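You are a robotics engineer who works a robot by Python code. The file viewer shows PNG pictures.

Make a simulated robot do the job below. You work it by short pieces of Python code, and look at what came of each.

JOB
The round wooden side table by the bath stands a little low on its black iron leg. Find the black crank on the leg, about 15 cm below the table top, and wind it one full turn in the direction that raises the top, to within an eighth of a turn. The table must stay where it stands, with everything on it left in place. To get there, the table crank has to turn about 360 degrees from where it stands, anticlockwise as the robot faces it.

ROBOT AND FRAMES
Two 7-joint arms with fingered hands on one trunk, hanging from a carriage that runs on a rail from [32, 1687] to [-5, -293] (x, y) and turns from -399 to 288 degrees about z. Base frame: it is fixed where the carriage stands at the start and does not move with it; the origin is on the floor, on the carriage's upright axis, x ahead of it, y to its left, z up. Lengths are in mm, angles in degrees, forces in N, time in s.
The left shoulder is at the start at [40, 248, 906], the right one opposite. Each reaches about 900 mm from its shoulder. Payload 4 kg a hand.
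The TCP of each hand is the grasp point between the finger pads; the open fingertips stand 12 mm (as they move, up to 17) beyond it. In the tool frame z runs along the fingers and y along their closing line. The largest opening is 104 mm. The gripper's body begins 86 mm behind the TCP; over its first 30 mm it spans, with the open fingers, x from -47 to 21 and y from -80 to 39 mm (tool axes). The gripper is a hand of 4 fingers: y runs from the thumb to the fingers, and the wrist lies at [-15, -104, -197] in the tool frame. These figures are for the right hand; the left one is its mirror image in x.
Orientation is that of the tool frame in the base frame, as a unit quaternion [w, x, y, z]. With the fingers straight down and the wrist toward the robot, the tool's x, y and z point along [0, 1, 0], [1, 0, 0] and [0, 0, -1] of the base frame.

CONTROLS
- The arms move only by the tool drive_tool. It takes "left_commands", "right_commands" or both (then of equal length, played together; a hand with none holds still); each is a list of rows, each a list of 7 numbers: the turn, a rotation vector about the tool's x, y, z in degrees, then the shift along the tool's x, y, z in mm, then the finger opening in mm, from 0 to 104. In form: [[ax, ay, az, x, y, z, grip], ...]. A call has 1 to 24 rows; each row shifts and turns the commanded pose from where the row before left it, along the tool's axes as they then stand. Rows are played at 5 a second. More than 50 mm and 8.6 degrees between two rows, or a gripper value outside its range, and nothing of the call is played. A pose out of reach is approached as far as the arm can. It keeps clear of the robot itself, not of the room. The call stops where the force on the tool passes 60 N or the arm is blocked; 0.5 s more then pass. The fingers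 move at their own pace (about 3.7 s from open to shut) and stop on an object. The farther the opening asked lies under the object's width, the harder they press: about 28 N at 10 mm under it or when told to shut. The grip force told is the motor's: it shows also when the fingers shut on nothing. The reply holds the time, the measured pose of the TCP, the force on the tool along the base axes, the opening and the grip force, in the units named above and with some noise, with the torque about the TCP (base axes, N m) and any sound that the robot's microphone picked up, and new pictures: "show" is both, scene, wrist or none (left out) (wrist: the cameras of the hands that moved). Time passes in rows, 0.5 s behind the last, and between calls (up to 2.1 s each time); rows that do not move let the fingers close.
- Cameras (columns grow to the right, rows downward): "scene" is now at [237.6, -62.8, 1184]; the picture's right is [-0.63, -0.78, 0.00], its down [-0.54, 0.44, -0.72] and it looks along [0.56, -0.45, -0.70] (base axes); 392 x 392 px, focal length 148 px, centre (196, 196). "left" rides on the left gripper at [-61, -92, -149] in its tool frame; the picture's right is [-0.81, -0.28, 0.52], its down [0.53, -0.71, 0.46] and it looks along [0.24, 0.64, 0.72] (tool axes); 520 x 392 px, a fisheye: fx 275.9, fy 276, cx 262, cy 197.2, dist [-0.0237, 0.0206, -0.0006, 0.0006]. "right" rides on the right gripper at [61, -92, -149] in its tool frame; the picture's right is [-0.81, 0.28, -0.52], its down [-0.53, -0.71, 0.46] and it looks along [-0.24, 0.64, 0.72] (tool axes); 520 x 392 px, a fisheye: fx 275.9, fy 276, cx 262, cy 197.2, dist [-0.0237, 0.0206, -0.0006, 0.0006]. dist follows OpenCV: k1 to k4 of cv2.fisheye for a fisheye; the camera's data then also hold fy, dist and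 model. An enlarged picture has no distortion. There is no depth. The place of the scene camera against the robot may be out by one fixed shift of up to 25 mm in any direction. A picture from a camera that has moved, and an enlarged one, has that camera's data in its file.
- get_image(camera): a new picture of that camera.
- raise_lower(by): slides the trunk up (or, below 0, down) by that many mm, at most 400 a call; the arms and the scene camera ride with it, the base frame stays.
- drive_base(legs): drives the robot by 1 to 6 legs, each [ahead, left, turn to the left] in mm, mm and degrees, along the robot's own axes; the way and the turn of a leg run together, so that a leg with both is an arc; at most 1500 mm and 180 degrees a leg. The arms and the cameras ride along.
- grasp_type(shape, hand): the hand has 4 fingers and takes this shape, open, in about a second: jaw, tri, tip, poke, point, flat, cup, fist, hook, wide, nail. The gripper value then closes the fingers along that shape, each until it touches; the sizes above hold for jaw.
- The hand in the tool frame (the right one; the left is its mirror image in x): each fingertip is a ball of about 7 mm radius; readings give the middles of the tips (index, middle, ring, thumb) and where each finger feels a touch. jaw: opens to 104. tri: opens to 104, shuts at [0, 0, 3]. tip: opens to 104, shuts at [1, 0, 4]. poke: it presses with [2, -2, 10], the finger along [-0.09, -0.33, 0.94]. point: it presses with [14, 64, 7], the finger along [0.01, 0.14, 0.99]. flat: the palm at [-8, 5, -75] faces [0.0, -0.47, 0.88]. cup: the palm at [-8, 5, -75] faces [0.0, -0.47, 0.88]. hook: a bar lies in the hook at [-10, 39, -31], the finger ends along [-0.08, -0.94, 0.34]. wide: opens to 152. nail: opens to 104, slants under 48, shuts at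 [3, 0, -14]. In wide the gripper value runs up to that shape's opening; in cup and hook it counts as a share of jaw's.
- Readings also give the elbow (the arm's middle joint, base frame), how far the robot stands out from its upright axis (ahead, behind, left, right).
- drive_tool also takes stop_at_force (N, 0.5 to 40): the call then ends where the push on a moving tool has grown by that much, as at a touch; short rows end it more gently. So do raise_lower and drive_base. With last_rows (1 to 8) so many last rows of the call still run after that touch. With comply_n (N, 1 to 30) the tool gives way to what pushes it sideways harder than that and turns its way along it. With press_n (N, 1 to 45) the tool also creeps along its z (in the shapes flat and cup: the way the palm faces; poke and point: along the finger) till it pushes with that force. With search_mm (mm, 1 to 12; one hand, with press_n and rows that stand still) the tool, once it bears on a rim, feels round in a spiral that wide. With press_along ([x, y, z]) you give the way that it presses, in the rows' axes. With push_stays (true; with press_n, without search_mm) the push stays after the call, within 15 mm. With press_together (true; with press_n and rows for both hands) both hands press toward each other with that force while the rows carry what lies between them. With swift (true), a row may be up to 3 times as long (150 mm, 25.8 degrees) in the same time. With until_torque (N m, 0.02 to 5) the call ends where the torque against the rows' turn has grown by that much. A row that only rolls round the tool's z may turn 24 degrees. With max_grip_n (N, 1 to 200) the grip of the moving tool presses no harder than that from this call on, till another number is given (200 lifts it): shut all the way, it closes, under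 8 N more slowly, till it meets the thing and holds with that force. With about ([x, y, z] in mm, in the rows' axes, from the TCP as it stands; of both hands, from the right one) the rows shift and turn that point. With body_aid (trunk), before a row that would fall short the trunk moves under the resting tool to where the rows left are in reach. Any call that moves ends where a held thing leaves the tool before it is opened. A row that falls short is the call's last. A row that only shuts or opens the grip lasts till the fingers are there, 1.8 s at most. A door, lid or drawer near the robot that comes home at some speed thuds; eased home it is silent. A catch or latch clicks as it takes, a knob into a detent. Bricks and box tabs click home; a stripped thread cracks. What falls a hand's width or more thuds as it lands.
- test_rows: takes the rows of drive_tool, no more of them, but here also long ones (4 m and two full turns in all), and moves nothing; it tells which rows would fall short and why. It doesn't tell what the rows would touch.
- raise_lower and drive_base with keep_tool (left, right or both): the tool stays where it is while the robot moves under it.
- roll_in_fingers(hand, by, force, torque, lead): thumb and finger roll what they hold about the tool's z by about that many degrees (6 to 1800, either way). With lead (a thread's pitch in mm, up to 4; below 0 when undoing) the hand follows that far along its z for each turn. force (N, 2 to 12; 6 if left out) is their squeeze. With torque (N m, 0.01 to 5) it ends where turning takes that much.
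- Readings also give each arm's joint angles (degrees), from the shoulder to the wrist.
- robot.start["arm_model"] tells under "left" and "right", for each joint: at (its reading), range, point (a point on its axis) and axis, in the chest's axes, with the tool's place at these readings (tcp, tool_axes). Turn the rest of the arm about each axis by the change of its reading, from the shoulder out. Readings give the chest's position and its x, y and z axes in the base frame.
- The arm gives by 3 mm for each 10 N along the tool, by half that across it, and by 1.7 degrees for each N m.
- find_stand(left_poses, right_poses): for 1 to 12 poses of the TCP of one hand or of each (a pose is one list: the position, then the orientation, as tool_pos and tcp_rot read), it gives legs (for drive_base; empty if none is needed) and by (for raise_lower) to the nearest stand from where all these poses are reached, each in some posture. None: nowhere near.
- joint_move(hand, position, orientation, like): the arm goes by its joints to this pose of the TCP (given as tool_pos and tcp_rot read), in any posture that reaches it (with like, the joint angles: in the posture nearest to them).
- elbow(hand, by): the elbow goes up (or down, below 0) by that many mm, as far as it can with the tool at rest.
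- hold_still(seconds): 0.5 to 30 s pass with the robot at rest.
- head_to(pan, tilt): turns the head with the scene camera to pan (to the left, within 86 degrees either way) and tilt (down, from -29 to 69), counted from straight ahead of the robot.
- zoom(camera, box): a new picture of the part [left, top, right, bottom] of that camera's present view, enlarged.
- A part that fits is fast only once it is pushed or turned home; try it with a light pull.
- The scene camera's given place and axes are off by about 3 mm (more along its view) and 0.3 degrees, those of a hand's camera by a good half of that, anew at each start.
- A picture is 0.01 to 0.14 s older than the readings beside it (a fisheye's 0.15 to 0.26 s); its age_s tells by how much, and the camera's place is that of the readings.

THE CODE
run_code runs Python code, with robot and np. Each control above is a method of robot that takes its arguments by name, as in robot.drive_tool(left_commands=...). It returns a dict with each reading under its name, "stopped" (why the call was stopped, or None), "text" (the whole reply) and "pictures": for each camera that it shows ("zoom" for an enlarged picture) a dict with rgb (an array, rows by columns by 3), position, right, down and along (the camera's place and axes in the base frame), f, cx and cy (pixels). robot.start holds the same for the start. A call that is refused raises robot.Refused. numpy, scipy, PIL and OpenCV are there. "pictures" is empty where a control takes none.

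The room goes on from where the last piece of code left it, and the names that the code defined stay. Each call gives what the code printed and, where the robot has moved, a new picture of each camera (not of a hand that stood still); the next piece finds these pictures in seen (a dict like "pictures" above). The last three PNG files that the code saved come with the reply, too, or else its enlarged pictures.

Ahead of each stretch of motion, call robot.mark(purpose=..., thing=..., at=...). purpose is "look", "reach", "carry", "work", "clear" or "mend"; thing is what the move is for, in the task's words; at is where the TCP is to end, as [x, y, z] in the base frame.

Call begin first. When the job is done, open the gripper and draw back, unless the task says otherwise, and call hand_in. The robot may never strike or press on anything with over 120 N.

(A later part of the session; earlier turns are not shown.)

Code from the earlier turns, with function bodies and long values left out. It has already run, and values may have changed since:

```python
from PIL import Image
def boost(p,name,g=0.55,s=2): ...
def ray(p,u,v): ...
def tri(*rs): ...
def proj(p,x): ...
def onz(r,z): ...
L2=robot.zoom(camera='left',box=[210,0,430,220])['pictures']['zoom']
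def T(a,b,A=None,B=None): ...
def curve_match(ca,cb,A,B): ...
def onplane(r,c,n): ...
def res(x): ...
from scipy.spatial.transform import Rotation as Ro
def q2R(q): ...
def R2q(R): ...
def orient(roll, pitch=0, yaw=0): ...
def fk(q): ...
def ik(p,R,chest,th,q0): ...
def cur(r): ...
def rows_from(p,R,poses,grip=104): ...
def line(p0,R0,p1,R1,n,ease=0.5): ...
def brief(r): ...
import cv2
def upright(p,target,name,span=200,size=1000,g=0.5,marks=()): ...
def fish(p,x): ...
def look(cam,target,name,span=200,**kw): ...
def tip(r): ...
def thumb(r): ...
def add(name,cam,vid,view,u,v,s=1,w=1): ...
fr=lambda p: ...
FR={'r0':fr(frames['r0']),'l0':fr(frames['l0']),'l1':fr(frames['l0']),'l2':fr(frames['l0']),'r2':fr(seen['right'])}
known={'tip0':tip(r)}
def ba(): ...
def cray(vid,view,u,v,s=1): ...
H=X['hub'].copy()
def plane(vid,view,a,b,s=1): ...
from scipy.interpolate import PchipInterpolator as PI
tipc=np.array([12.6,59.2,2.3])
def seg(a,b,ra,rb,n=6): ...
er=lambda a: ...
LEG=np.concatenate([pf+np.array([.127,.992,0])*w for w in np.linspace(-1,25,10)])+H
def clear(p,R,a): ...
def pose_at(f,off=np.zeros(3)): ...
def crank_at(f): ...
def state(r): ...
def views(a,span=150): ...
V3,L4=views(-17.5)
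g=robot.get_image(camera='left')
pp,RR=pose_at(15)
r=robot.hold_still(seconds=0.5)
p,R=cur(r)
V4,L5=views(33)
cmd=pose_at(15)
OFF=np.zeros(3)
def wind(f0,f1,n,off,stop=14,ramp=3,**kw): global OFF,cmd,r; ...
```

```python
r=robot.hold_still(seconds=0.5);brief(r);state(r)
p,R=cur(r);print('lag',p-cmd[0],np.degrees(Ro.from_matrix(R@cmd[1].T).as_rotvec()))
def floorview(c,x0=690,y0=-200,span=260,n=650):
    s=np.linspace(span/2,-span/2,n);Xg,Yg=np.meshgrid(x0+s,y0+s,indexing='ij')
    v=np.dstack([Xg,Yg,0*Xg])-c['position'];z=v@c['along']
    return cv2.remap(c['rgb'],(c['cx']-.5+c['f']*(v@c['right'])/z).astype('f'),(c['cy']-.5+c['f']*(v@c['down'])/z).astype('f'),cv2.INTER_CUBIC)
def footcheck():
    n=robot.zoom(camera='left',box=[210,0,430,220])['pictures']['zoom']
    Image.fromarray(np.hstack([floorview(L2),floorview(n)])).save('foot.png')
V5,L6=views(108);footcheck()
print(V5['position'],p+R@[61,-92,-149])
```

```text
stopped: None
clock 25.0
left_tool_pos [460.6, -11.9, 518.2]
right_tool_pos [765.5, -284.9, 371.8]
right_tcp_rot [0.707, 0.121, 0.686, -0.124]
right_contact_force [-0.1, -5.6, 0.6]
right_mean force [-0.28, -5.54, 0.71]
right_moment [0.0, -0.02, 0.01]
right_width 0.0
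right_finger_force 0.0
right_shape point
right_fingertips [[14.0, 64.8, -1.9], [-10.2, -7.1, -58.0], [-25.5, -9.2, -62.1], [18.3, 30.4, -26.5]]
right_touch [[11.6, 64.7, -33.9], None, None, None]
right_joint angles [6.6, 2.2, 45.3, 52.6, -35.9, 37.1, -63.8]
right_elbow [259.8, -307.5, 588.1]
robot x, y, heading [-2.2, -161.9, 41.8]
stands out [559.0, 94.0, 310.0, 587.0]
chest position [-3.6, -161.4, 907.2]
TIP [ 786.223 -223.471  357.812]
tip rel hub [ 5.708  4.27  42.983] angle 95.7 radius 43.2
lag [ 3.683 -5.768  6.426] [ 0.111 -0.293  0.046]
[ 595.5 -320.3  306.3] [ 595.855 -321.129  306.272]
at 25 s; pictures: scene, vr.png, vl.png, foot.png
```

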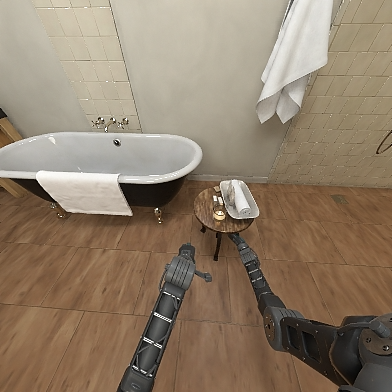

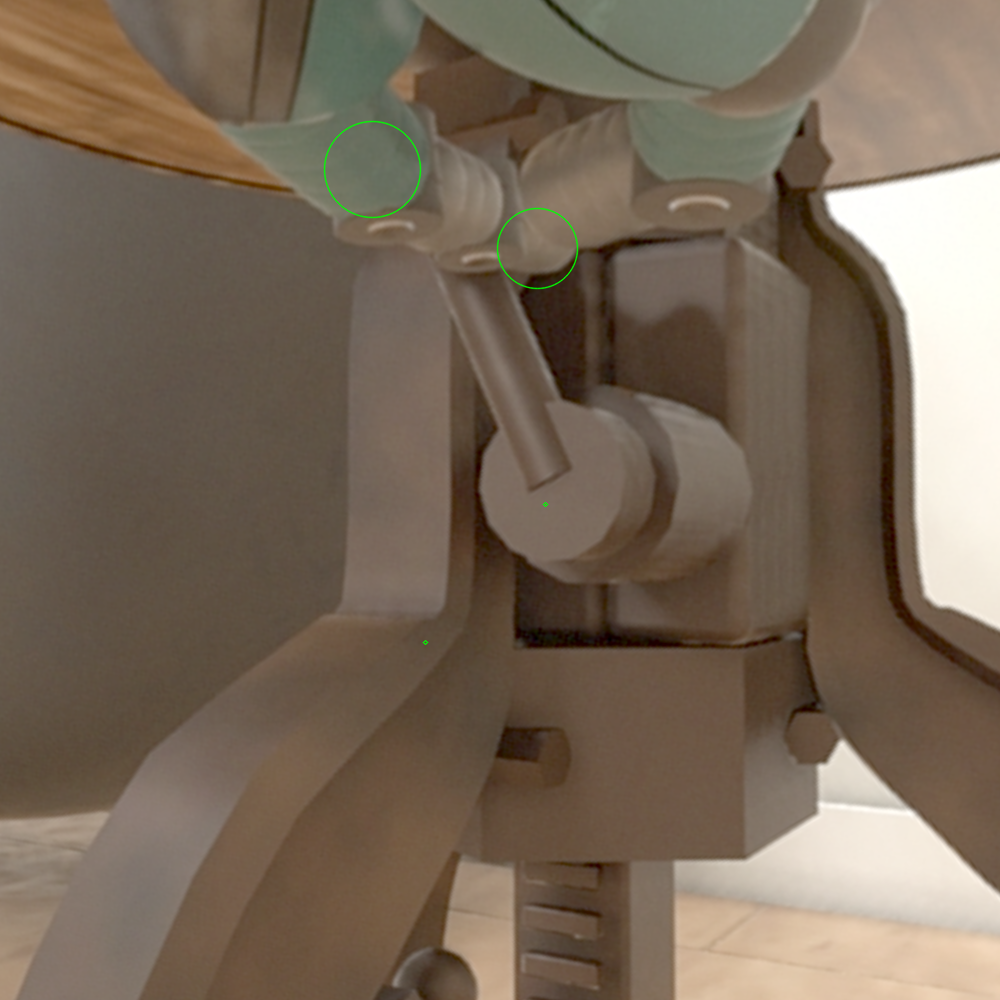

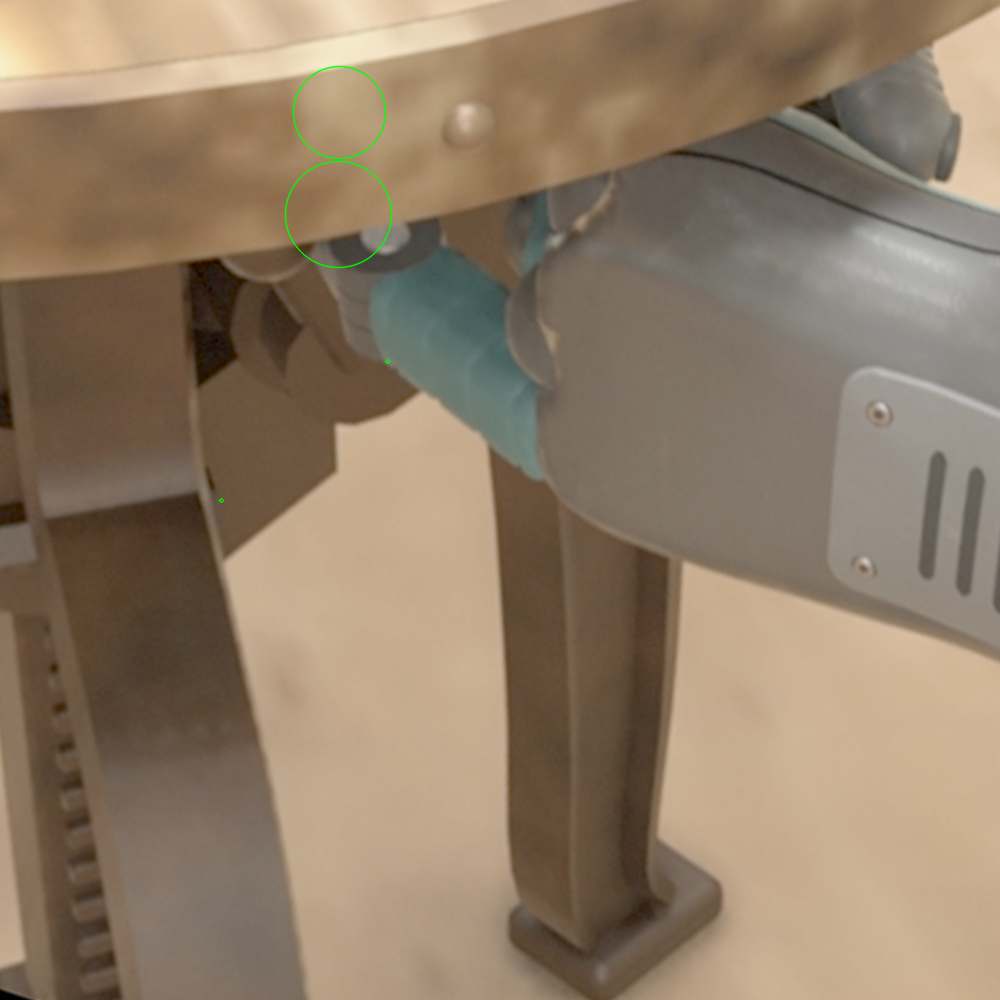

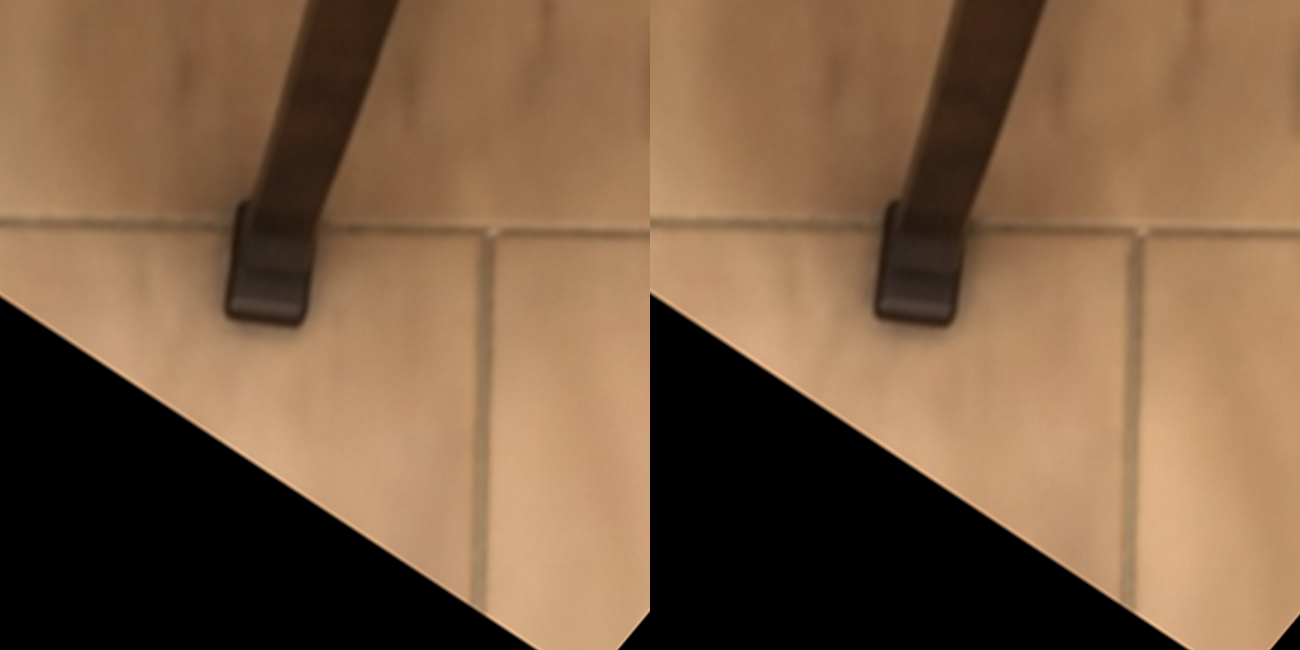

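```python
Mc=np.array([[-0.81,0.28,-0.52],[-0.53,-0.71,0.46],[-0.24,0.64,0.72]]).T
FR['r3']=q2R([0.654,0.168,0.71,-0.2])@Mc;FR['r4']=q2R([0.671,0.141,0.706,-0.178])@Mc;FR['r5']=R@Mc;FR['l4']=FR['l0']
for n,uv in(('kr',(405,660)),('kl',(287,672)),('box',(732,947))): add(n,'r','r3',V3,*uv)
for n,uv in(('hub',(544,486)),('kr',(413,633)),('kl',(311,635)),('box',(751,894))): add(n,'r','r4',V4,*uv)
for n,uv in(('hub',(550,479)),('kr',(424,616)),('kl',(326,616)),('box',(745,858))): add(n,'r','r5',V5,*uv)
for n,uv in(('hub',(372,357)),('kr',(205,497)),('kl',(55,519)),('box',(342,471)),('tip1',(553,452))): add(n,'l','l4',L4,*uv)
known['tip1']=np.array([780.279,-257.926,285.8])
X,Cm,Vv=ba()
print(X['hub']-H)
Vt=look('right',thumb(r),'vt.png',70,marks=[(thumb(r),7.8),(tip(r),6.7)])
```

```text
chi2 81.2442181488283 241
ball [ 753.807 -277.289  299.589] [0.797 0.513 0.661] rel hub [-25.504 -49.363 -15.776]
box [ 832.215 -242.072  246.809] [0.98  0.554 0.711] rel hub [ 52.904 -14.146 -68.556]
hub [ 779.311 -227.926  315.365] [0.813 0.53  0.663] rel hub [0. 0. 0.]
kl [ 787.689 -178.861  292.97 ] [0.822 0.574 0.684] rel hub [  8.378  49.066 -22.395]
kr [ 783.932 -202.025  292.742] [0.811 0.547 0.671] rel hub [  4.621  25.902 -22.623]
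riv1 [ 662.089 -195.797  440.105] [0.774 0.578 0.685] rel hub [-117.222   32.129  124.74 ]
riv2 [ 685.621 -295.14   440.126] [0.832 0.57  0.667] rel hub [-93.69  -67.213 124.761]
tile [ 722.404 -269.722    1.776] [1.35  0.94  1.603] rel hub [ -56.907  -41.796 -313.589]
tip0 [ 630.698 -275.969  288.409] [0.566 0.543 0.585] rel hub [-148.613  -48.043  -26.955]
tip1 [ 780.235 -258.254  285.912] [0.621 0.563 0.596] rel hub [  0.924 -30.328 -29.453]
{'r': array([-1.474, -2.02 ,  1.23 ,  0.   , -0.042,  0.004]), 'l': array([ 1.731,  0.194, -0.292,  0.089,  0.182,  0.069])}
{'l0': array([-0.093,  0.006, -0.184,  0.034,  0.018, -0.001]), 'l1': array([-0.03 , -0.213,  0.105, -0.109, -0.002, -0.085]), 'l2': array([ 0.088,  0.045,  0.063, -0.009, -0.   , -0.039]), 'l4': array([ 0.007,  0.108, -0.019,  0.045, -0.   ,  0.06 ]), 'r0': array([-0.153,  0.061,  0.002,  0.023,  0.041,  0.122]), 'r1': array([-0.053,  0.004,  0.103,  0.014, -0.117,  0.022]), 'r2': array([-0.145,  0.244,  0.294,  0.064, -0.119,  0.138]), 'r3': array([ 0.076,  0.016,  0.176,  0.068, -0.042, -0.008]), 'r4': array([ 0.264, -0.192, -0.204, -0.022,  0.087, -0.144]), 'r5': array([-0.064,  0.174, -0.438, -0.035,  0.147,  0.059])}
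[-1.204 -0.185  0.536]
at 25 s; pictures: vt.png
```

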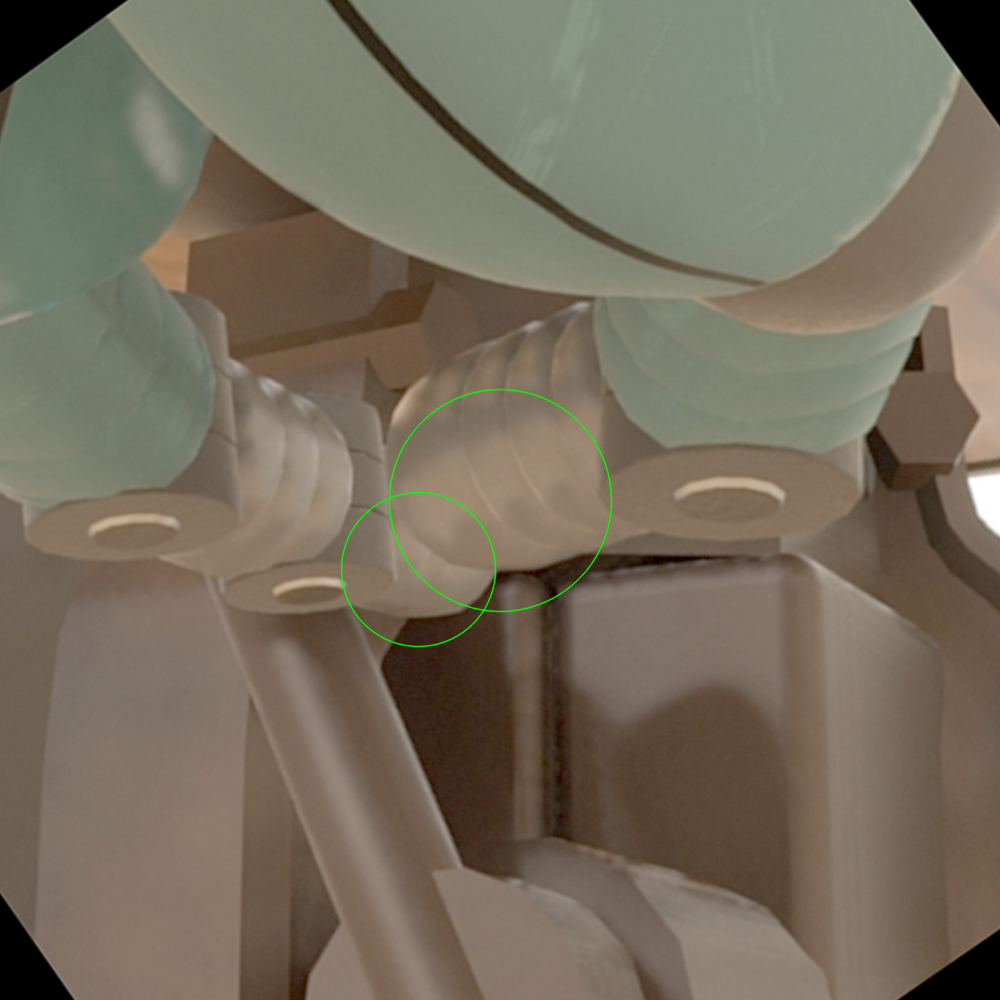

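```python
HN=X['hub']+[0,0,0.3]
def state(r):
    t=tip(r)-HN;f=np.degrees(np.arctan2(t[2],-t[1]))%360;print('tip rel hub',t,'angle %.1f radius %.1f'%(f,np.hypot(t[1],t[2])),'leg gap %.1f'%(np.linalg.norm(LEG-H-t,axis=1).min()-6.7))
def views(a,span=150):
    mk=[(HN,0),(HN+52*er(a)+[-25.5,0,0],7.3),(tip(r),6.7),(X['kr'],0)]
    return look('right',H+[-15,0,0],'vr.png',span,marks=mk),look('left',H+[-20,-10,-15],'vl.png',span,marks=mk)
wind(95,160,9,[-3.5,0,-5.5],ramp=4)
V6,L7=views(178)
```

```text
stopped: None
clock 27.4
left_tool_pos [461.2, -11.6, 519.0]
right_tool_pos [762.9, -251.4, 347.2]
right_tcp_rot [0.699, 0.085, 0.699, -0.123]
right_contact_force [0.2, -2.5, 5.0]
right_moment [0.26, -0.03, 0.04]
right_width 0.0
right_finger_force 0.1
right_shape point
right_fingertips [[15.5, 70.3, -3.4], [-10.2, -7.1, -58.0], [-25.5, -9.2, -62.1], [18.3, 30.4, -26.5]]
right_touch [[21.1, 68.6, -25.7], None, None, None]
right_joint angles [9.2, 3.0, 43.8, 46.2, -37.2, 38.0, -66.9]
right_elbow [273.0, -299.0, 588.5]
robot x, y, heading [-2.2, -161.9, 41.8]
stands out [580.0, 94.0, 310.0, 561.0]
chest position [-2.3, -161.2, 906.7]
TIP [ 779.976 -184.079  327.959]
tip rel hub [ 0.665 43.847 12.294] angle 164.3 radius 45.5 leg gap 6.7
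lag [ 5.207 -2.532  8.818] [ 0.816 -0.79   0.231]
touch rel hub [-22.413  48.228   7.453]
at 27 s; pictures: scene, right, vr.png, vl.png
```

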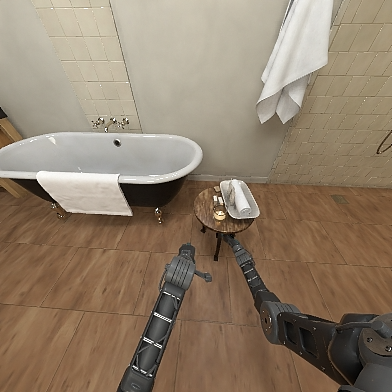

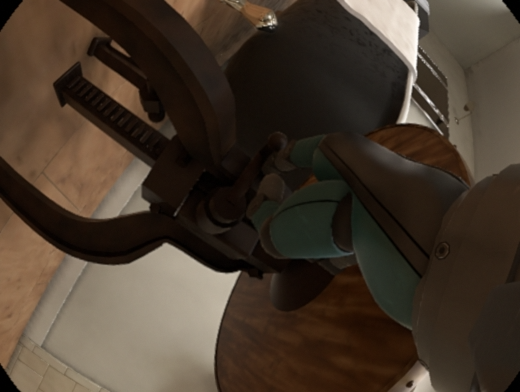

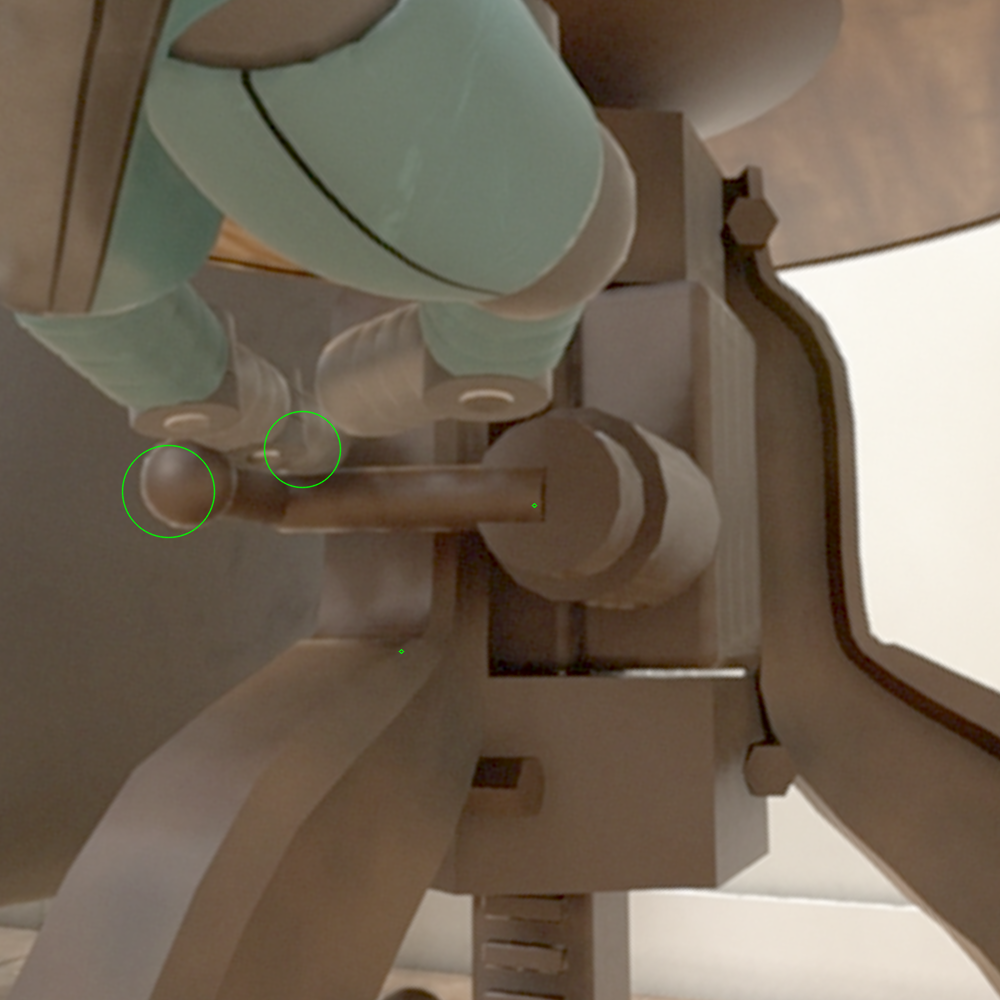

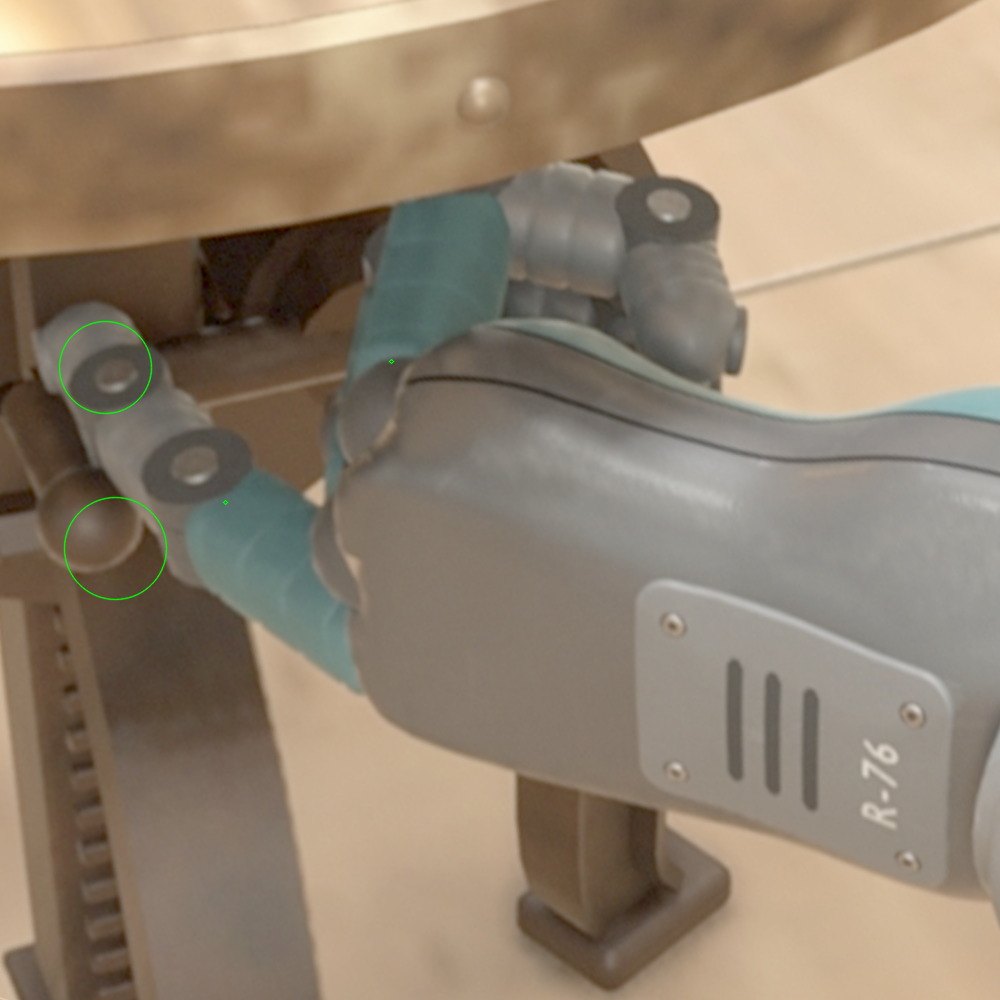

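```python
print(robot.test_rows(right_commands=[[0,0,0,0,0,0,104]])['text'])
r=robot.hold_still(seconds=0.5);brief(r);state(r)
p,R=cur(r);print('lag',p-cmd[0],np.degrees(Ro.from_matrix(R@cmd[1].T).as_rotvec()))
V6,L7=views(180)
```

```text
every row is in reach
right fingertips at the last pose, as now bent (base frame): [[775.0, -181.0, 317.0], [701.0, -238.0, 350.0], [697.0, -238.0, 365.0], [741.0, -212.0, 319.0]]
stopped: None
clock 28.0
left_tool_pos [460.5, -10.4, 517.7]
right_tool_pos [762.4, -248.4, 346.4]
right_tcp_rot [0.699, 0.084, 0.699, -0.122]
right_contact_force [0.0, -0.3, 2.7]
right_mean force [0.33, -1.68, 4.46]
right_moment [0.19, -0.01, 0.05]
right_width 0.0
right_finger_force 0.1
right_shape point
right_fingertips [[15.8, 66.5, -1.6], [-10.2, -7.1, -58.0], [-25.5, -9.2, -62.1], [18.3, 30.4, -26.5]]
right_touch [[21.4, 67.0, -25.6], None, None, None]
right_joint angles [9.1, 3.0, 43.5, 46.3, -37.3, 37.7, -66.6]
right_elbow [273.6, -298.7, 594.2]
robot x, y, heading [-2.2, -161.9, 41.8]
stands out [578.0, 94.0, 311.0, 559.0]
chest position [-2.8, -161.6, 907.3]
TIP [ 779.912 -185.199  327.075]
tip rel hub [ 0.601 42.727 11.41 ] angle 165.0 radius 44.2 leg gap 6.6
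lag [4.707 0.468 8.018] [ 0.817 -0.784  0.392]
at 28 s; pictures: scene, vr.png, vl.png
```

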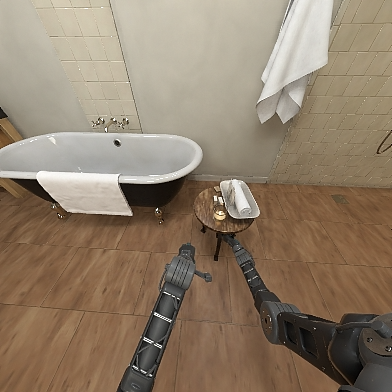

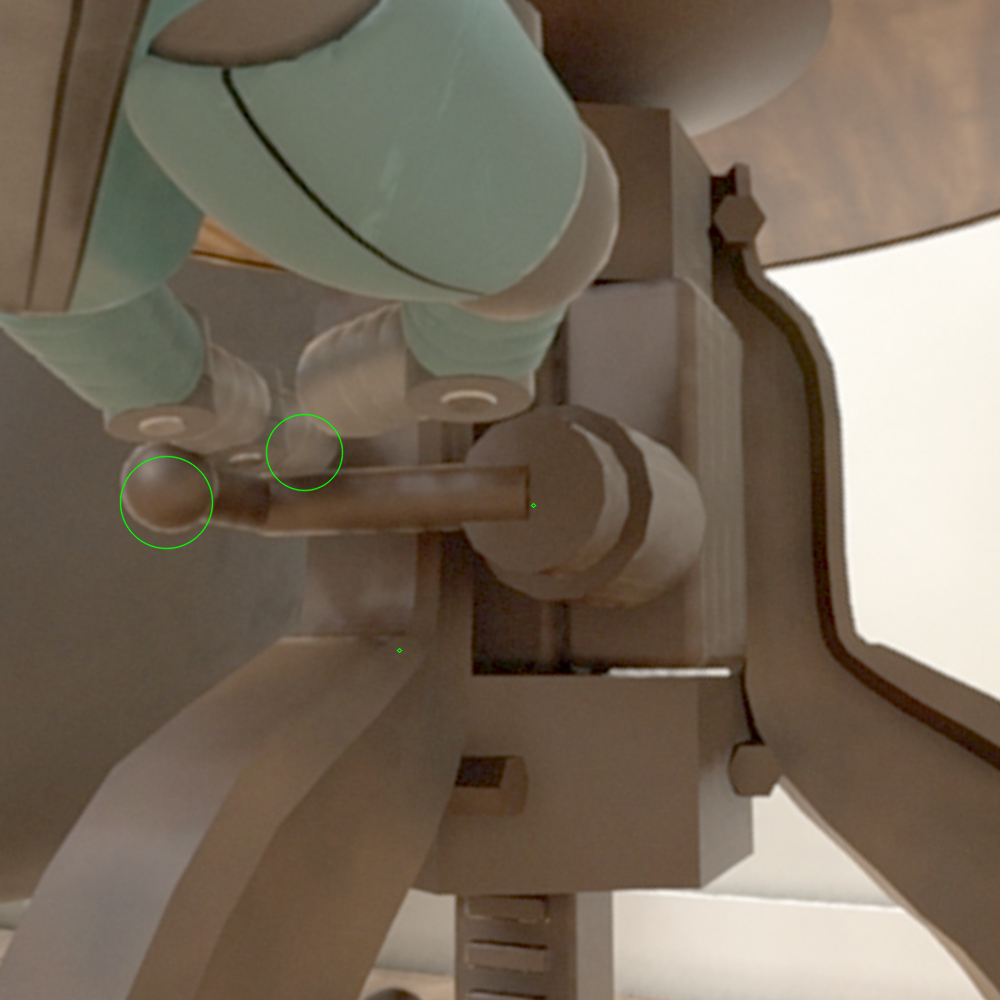

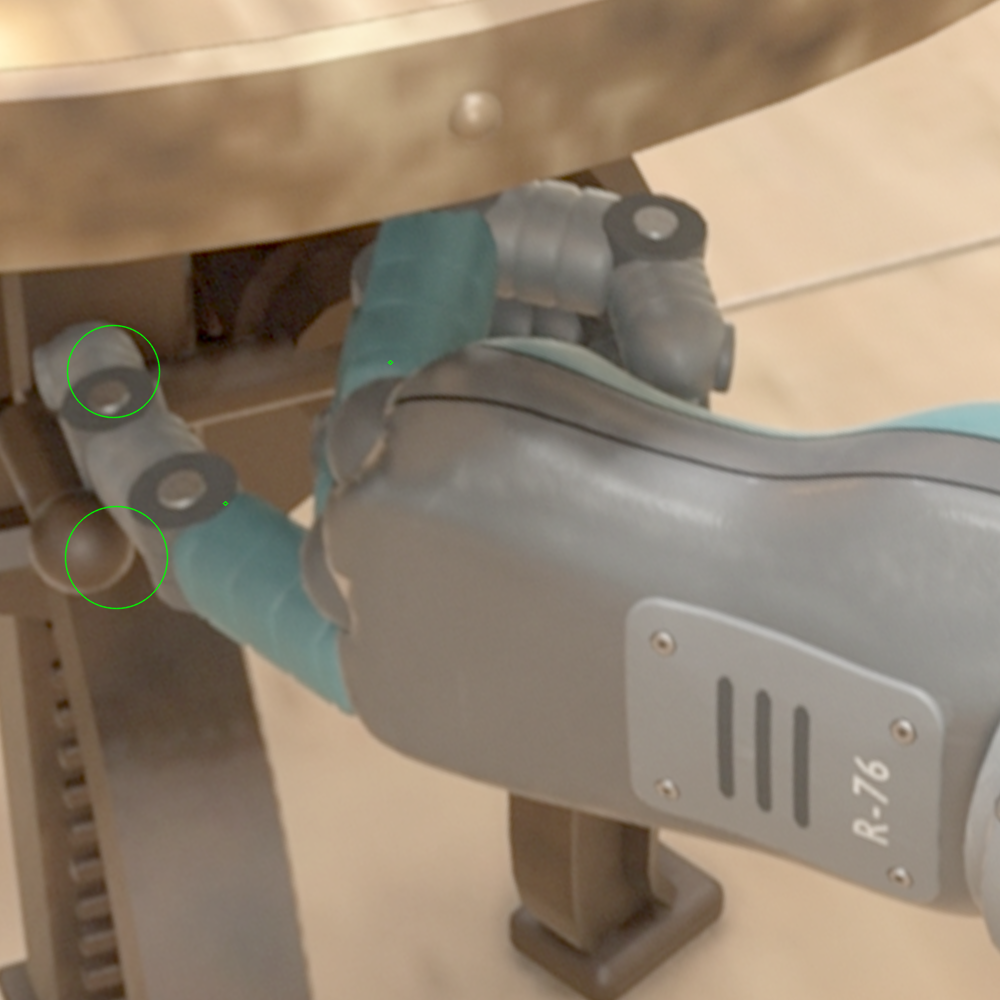

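```python
FCUR=160
def steer(way,f1,n,stop=14,**kw):
    # way: fingertip places relative to the hub; the command is shifted by the same amounts
    global r,cmd,FCUR
    t0=tip(r)-HN;W=np.vstack([t0,way]);s=np.r_[0,np.cumsum(np.linalg.norm(np.diff(W,axis=0),axis=1))];sp=PI(s,W)
    c0=cmd[0]+cmd[1]@tipc;poses=[]
    for u in np.linspace(0,1,n+1)[1:]:
        R=pose_at(FCUR+(f1-FCUR)*u)[1];poses.append((c0+sp(u*s[-1])-t0-R@tipc,R))
    robot.mark(purpose='work',thing='table crank',at=[float(v) for v in poses[-1][0]])
    if stop: kw['stop_at_force']=stop
    r=robot.drive_tool(right_commands=rows_from(*cmd,poses),**kw);brief(r);state(r)
    cmd=poses[-1];FCUR=f1;p,R=cur(r);print('lag',p-cmd[0],np.degrees(Ro.from_matrix(R@cmd[1].T).as_rotvec()),'cmd tip',cmd[0]+cmd[1]@tipc-HN)
    for t in r.get('right_touch') or []:
        if t: print('touch rel hub',p+R@t-HN)
steer([[0.3,41,4],[0,38,-2.5],[-0.3,33,-8.5],[-0.5,27,-12.5]],203,6)
V7,L8=views(222)
```

```text
stopped: None
clock 29.7
left_tool_pos [460.0, -7.6, 519.2]
right_tool_pos [760.0, -254.9, 325.6]
right_tcp_rot [0.679, 0.073, 0.717, -0.143]
right_contact_force [-1.7, 5.6, 5.9]
right_moment [0.48, -0.11, 0.21]
right_width 0.0
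right_finger_force 0.0
right_shape point
right_fingertips [[15.4, 66.2, -1.7], [-10.2, -7.1, -58.0], [-25.5, -9.2, -62.1], [18.3, 30.4, -26.5]]
right_touch [[18.6, 68.8, 3.3], None, None, None]
right_joint angles [9.4, 3.8, 43.8, 44.1, -37.7, 35.2, -67.4]
right_elbow [275.5, -299.3, 591.3]
robot x, y, heading [-2.2, -161.9, 41.8]
stands out [570.0, 94.0, 312.0, 562.0]
chest position [-3.0, -158.9, 907.5]
TIP [ 777.101 -192.97   303.356]
tip rel hub [ -2.21   34.956 -12.309] angle 199.4 radius 37.1 leg gap 6.5
lag [3.96  8.292 7.605] [ 1.258 -0.667  1.161] cmd tip [ -3.397  18.236 -17.952]
touch rel hub [  3.108  35.616 -15.953]
at 30 s; pictures: scene, right, vr.png, vl.png
```

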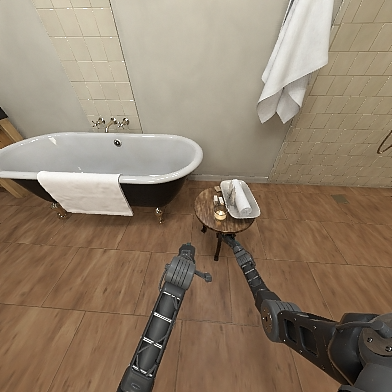

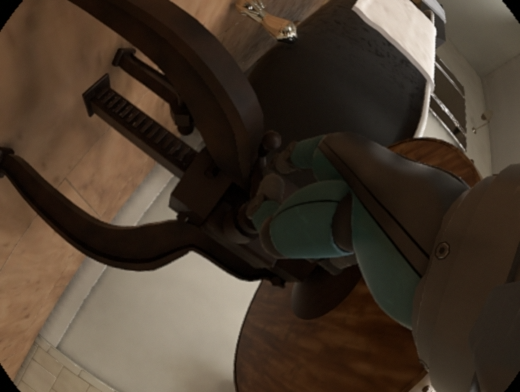

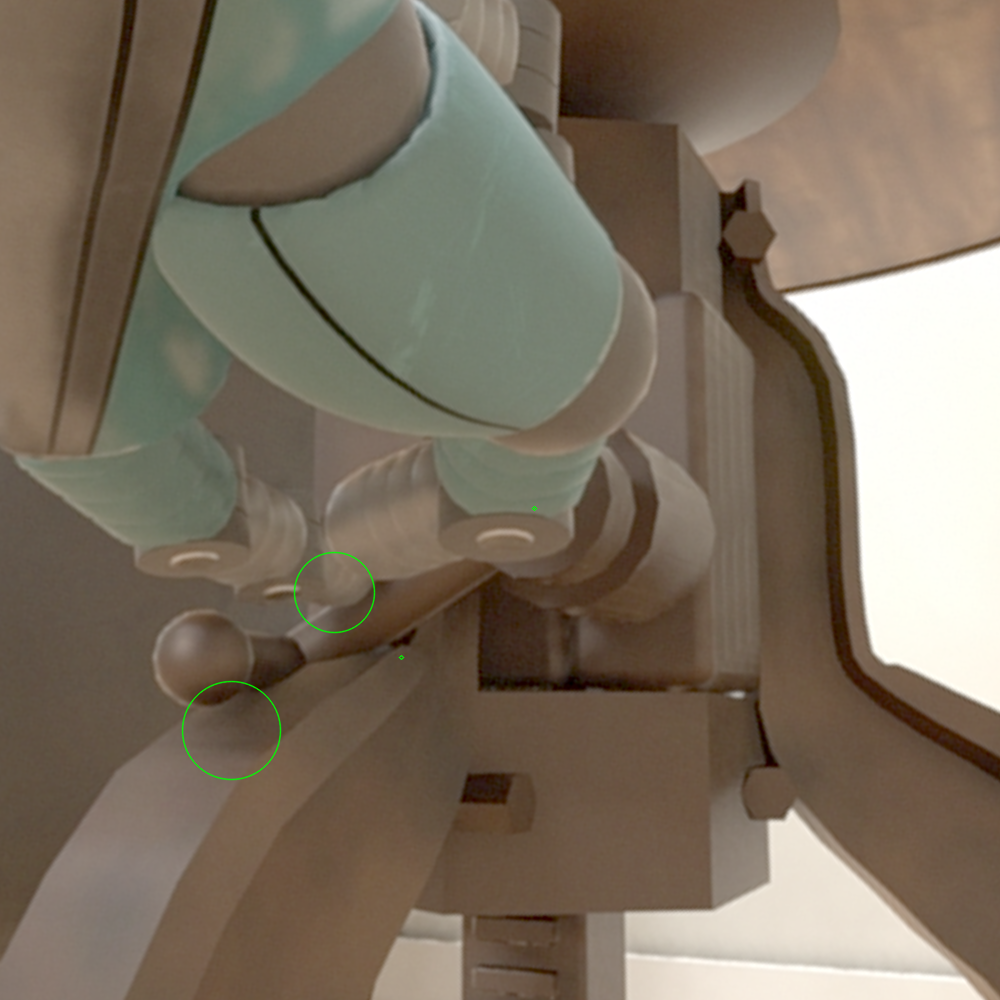

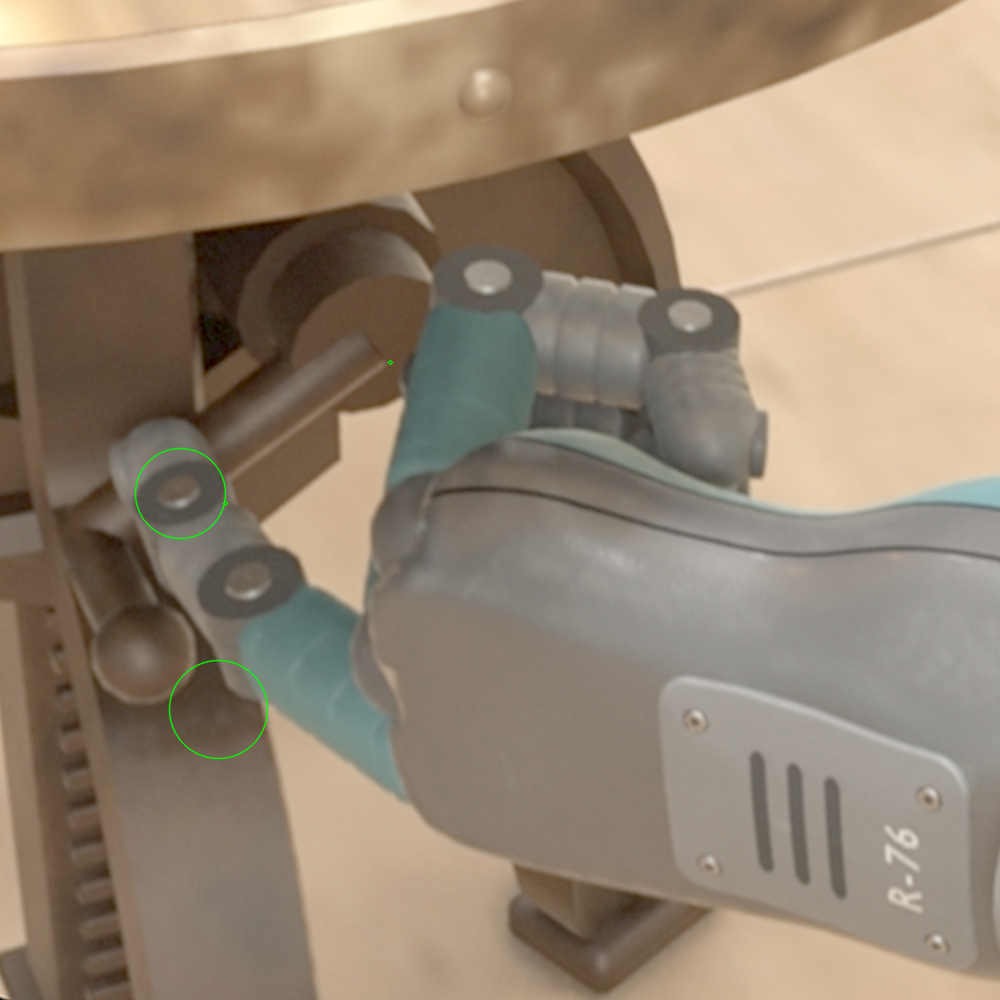

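```python
steer([[-1,28,-14],[-0.5,22,-17],[-0.3,17,-21]],225,5,stop=12)
V8,L9=views(245)
```

```text
stopped: None
clock 31.2
left_tool_pos [456.5, -6.4, 518.4]
right_tool_pos [752.9, -272.2, 311.7]
right_tcp_rot [0.662, 0.078, 0.728, -0.161]
right_contact_force [-7.9, 3.8, 1.7]
right_moment [0.16, 0.1, 0.57]
right_width 95.9
right_finger_force 0.1
right_shape point
right_fingertips [[15.1, 58.8, -0.4], [-10.2, -7.1, -58.0], [-25.5, -9.2, -62.1], [18.3, 30.4, -26.5]]
right_touch [[12.3, 64.8, 7.1], None, None, None]
right_joint angles [9.0, 4.2, 44.7, 43.3, -37.4, 33.6, -67.5]
right_elbow [277.3, -308.3, 593.8]
robot x, y, heading [-2.2, -161.9, 41.8]
stands out [550.0, 94.0, 314.0, 569.0]
chest position [-4.8, -158.5, 907.6]
TIP [ 770.048 -218.531  289.089]
tip rel hub [ -9.263   9.395 -26.576] angle 250.5 radius 28.2 leg gap 10.2
lag [-3.478  7.887  1.26 ] [1.289 0.436 1.295] cmd tip [ -1.487   0.28  -26.643]
touch rel hub [  0.048  12.758 -25.133]
at 31 s; pictures: scene, right, left, vr.png, vl.png
```

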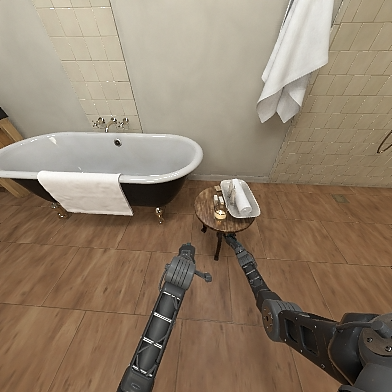

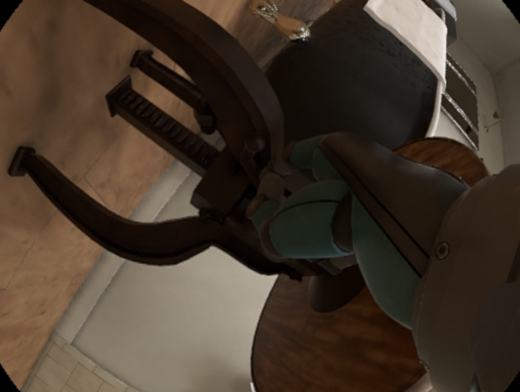

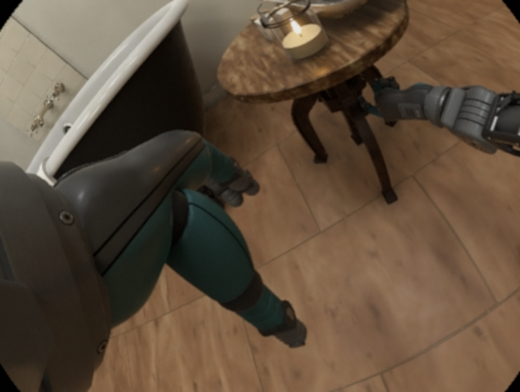

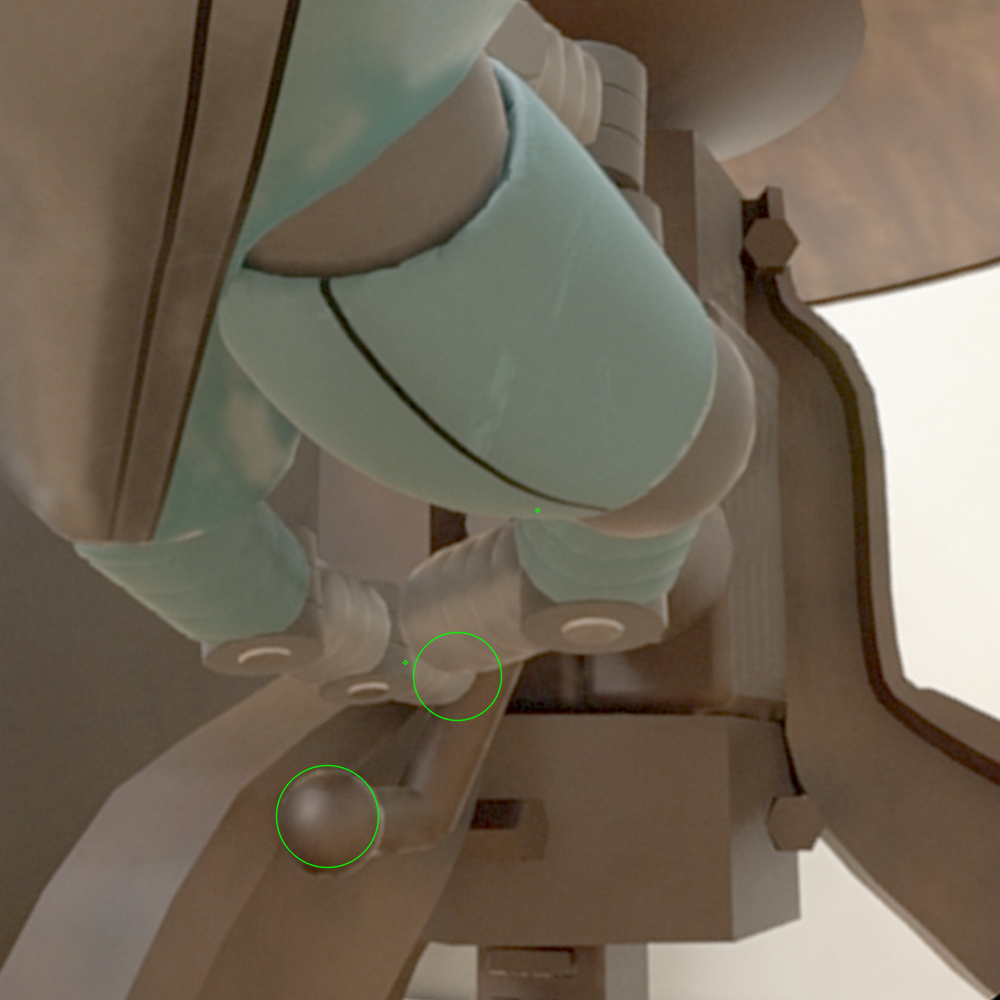

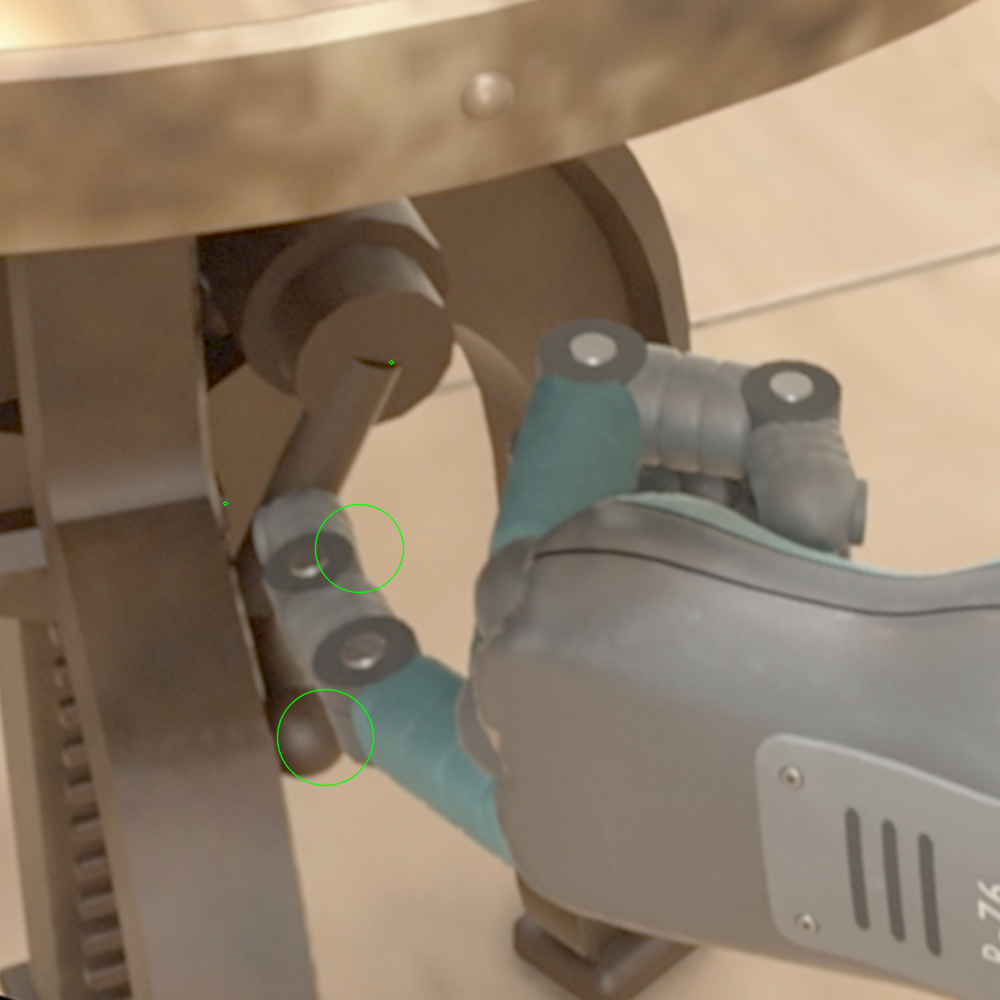

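```python
def go(way,f1,n,stop=14,purpose='work',**kw):
    # way: commanded fingertip places relative to the hub
    global r,cmd,FCUR
    c0=cmd[0]+cmd[1]@tipc-HN;W=np.vstack([c0,way]);s=np.r_[0,np.cumsum(np.linalg.norm(np.diff(W,axis=0),axis=1))];sp=PI(s,W);poses=[]
    for u in np.linspace(0,1,n+1)[1:]:
        R=pose_at(FCUR+(f1-FCUR)*u)[1];poses.append((HN+sp(u*s[-1])-R@tipc,R))
    robot.mark(purpose=purpose,thing='table crank',at=[float(v) for v in poses[-1][0]])
    if stop: kw['stop_at_force']=stop
    r=robot.drive_tool(right_commands=rows_from(*cmd,poses),**kw);brief(r);state(r)
    cmd=poses[-1];FCUR=f1;p,R=cur(r);print('lag',p-cmd[0],np.degrees(Ro.from_matrix(R@cmd[1].T).as_rotvec()),'cmd tip',cmd[0]+cmd[1]@tipc-HN)
    for t in r.get('right_touch') or []:
        if t: print('touch rel hub',p+R@t-HN)
go([[-8,8,-24],[-9,16,-19],[-5,20,-15],[3,20,-14.5]],225,7,stop=None,purpose='mend')
V9,L10=views(247)
```

```text
stopped: None
clock 33.1
left_tool_pos [459.6, -10.1, 519.5]
right_tool_pos [758.0, -259.7, 322.3]
right_tcp_rot [0.661, 0.079, 0.727, -0.171]
right_contact_force [-5.0, -0.2, 2.9]
right_moment [0.15, 0.04, 0.26]
right_width 95.9
right_finger_force 0.1
right_shape point
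right_fingertips [[11.9, 61.8, -0.1], [-10.2, -7.1, -58.0], [-25.5, -9.2, -62.1], [18.3, 30.4, -26.5]]
right_touch [[17.4, 67.9, 5.0], None, None, None]
right_joint angles [9.6, 2.1, 44.5, 46.6, -37.6, 30.2, -68.7]
right_elbow [272.7, -294.4, 592.7]
robot x, y, heading [-2.2, -161.9, 41.8]
stands out [566.0, 94.0, 312.0, 564.0]
chest position [-3.6, -160.6, 906.5]
TIP [ 777.594 -203.568  301.656]
tip rel hub [ -1.717  24.358 -14.009] angle 209.9 radius 28.1 leg gap 4.3
lag [-2.865  0.667 -0.283] [0.526 0.514 0.422] cmd tip [  3.   20.  -14.5]
touch rel hub [  4.49   27.616 -20.667]
at 33 s; pictures: scene, right, vr.png, vl.png
```

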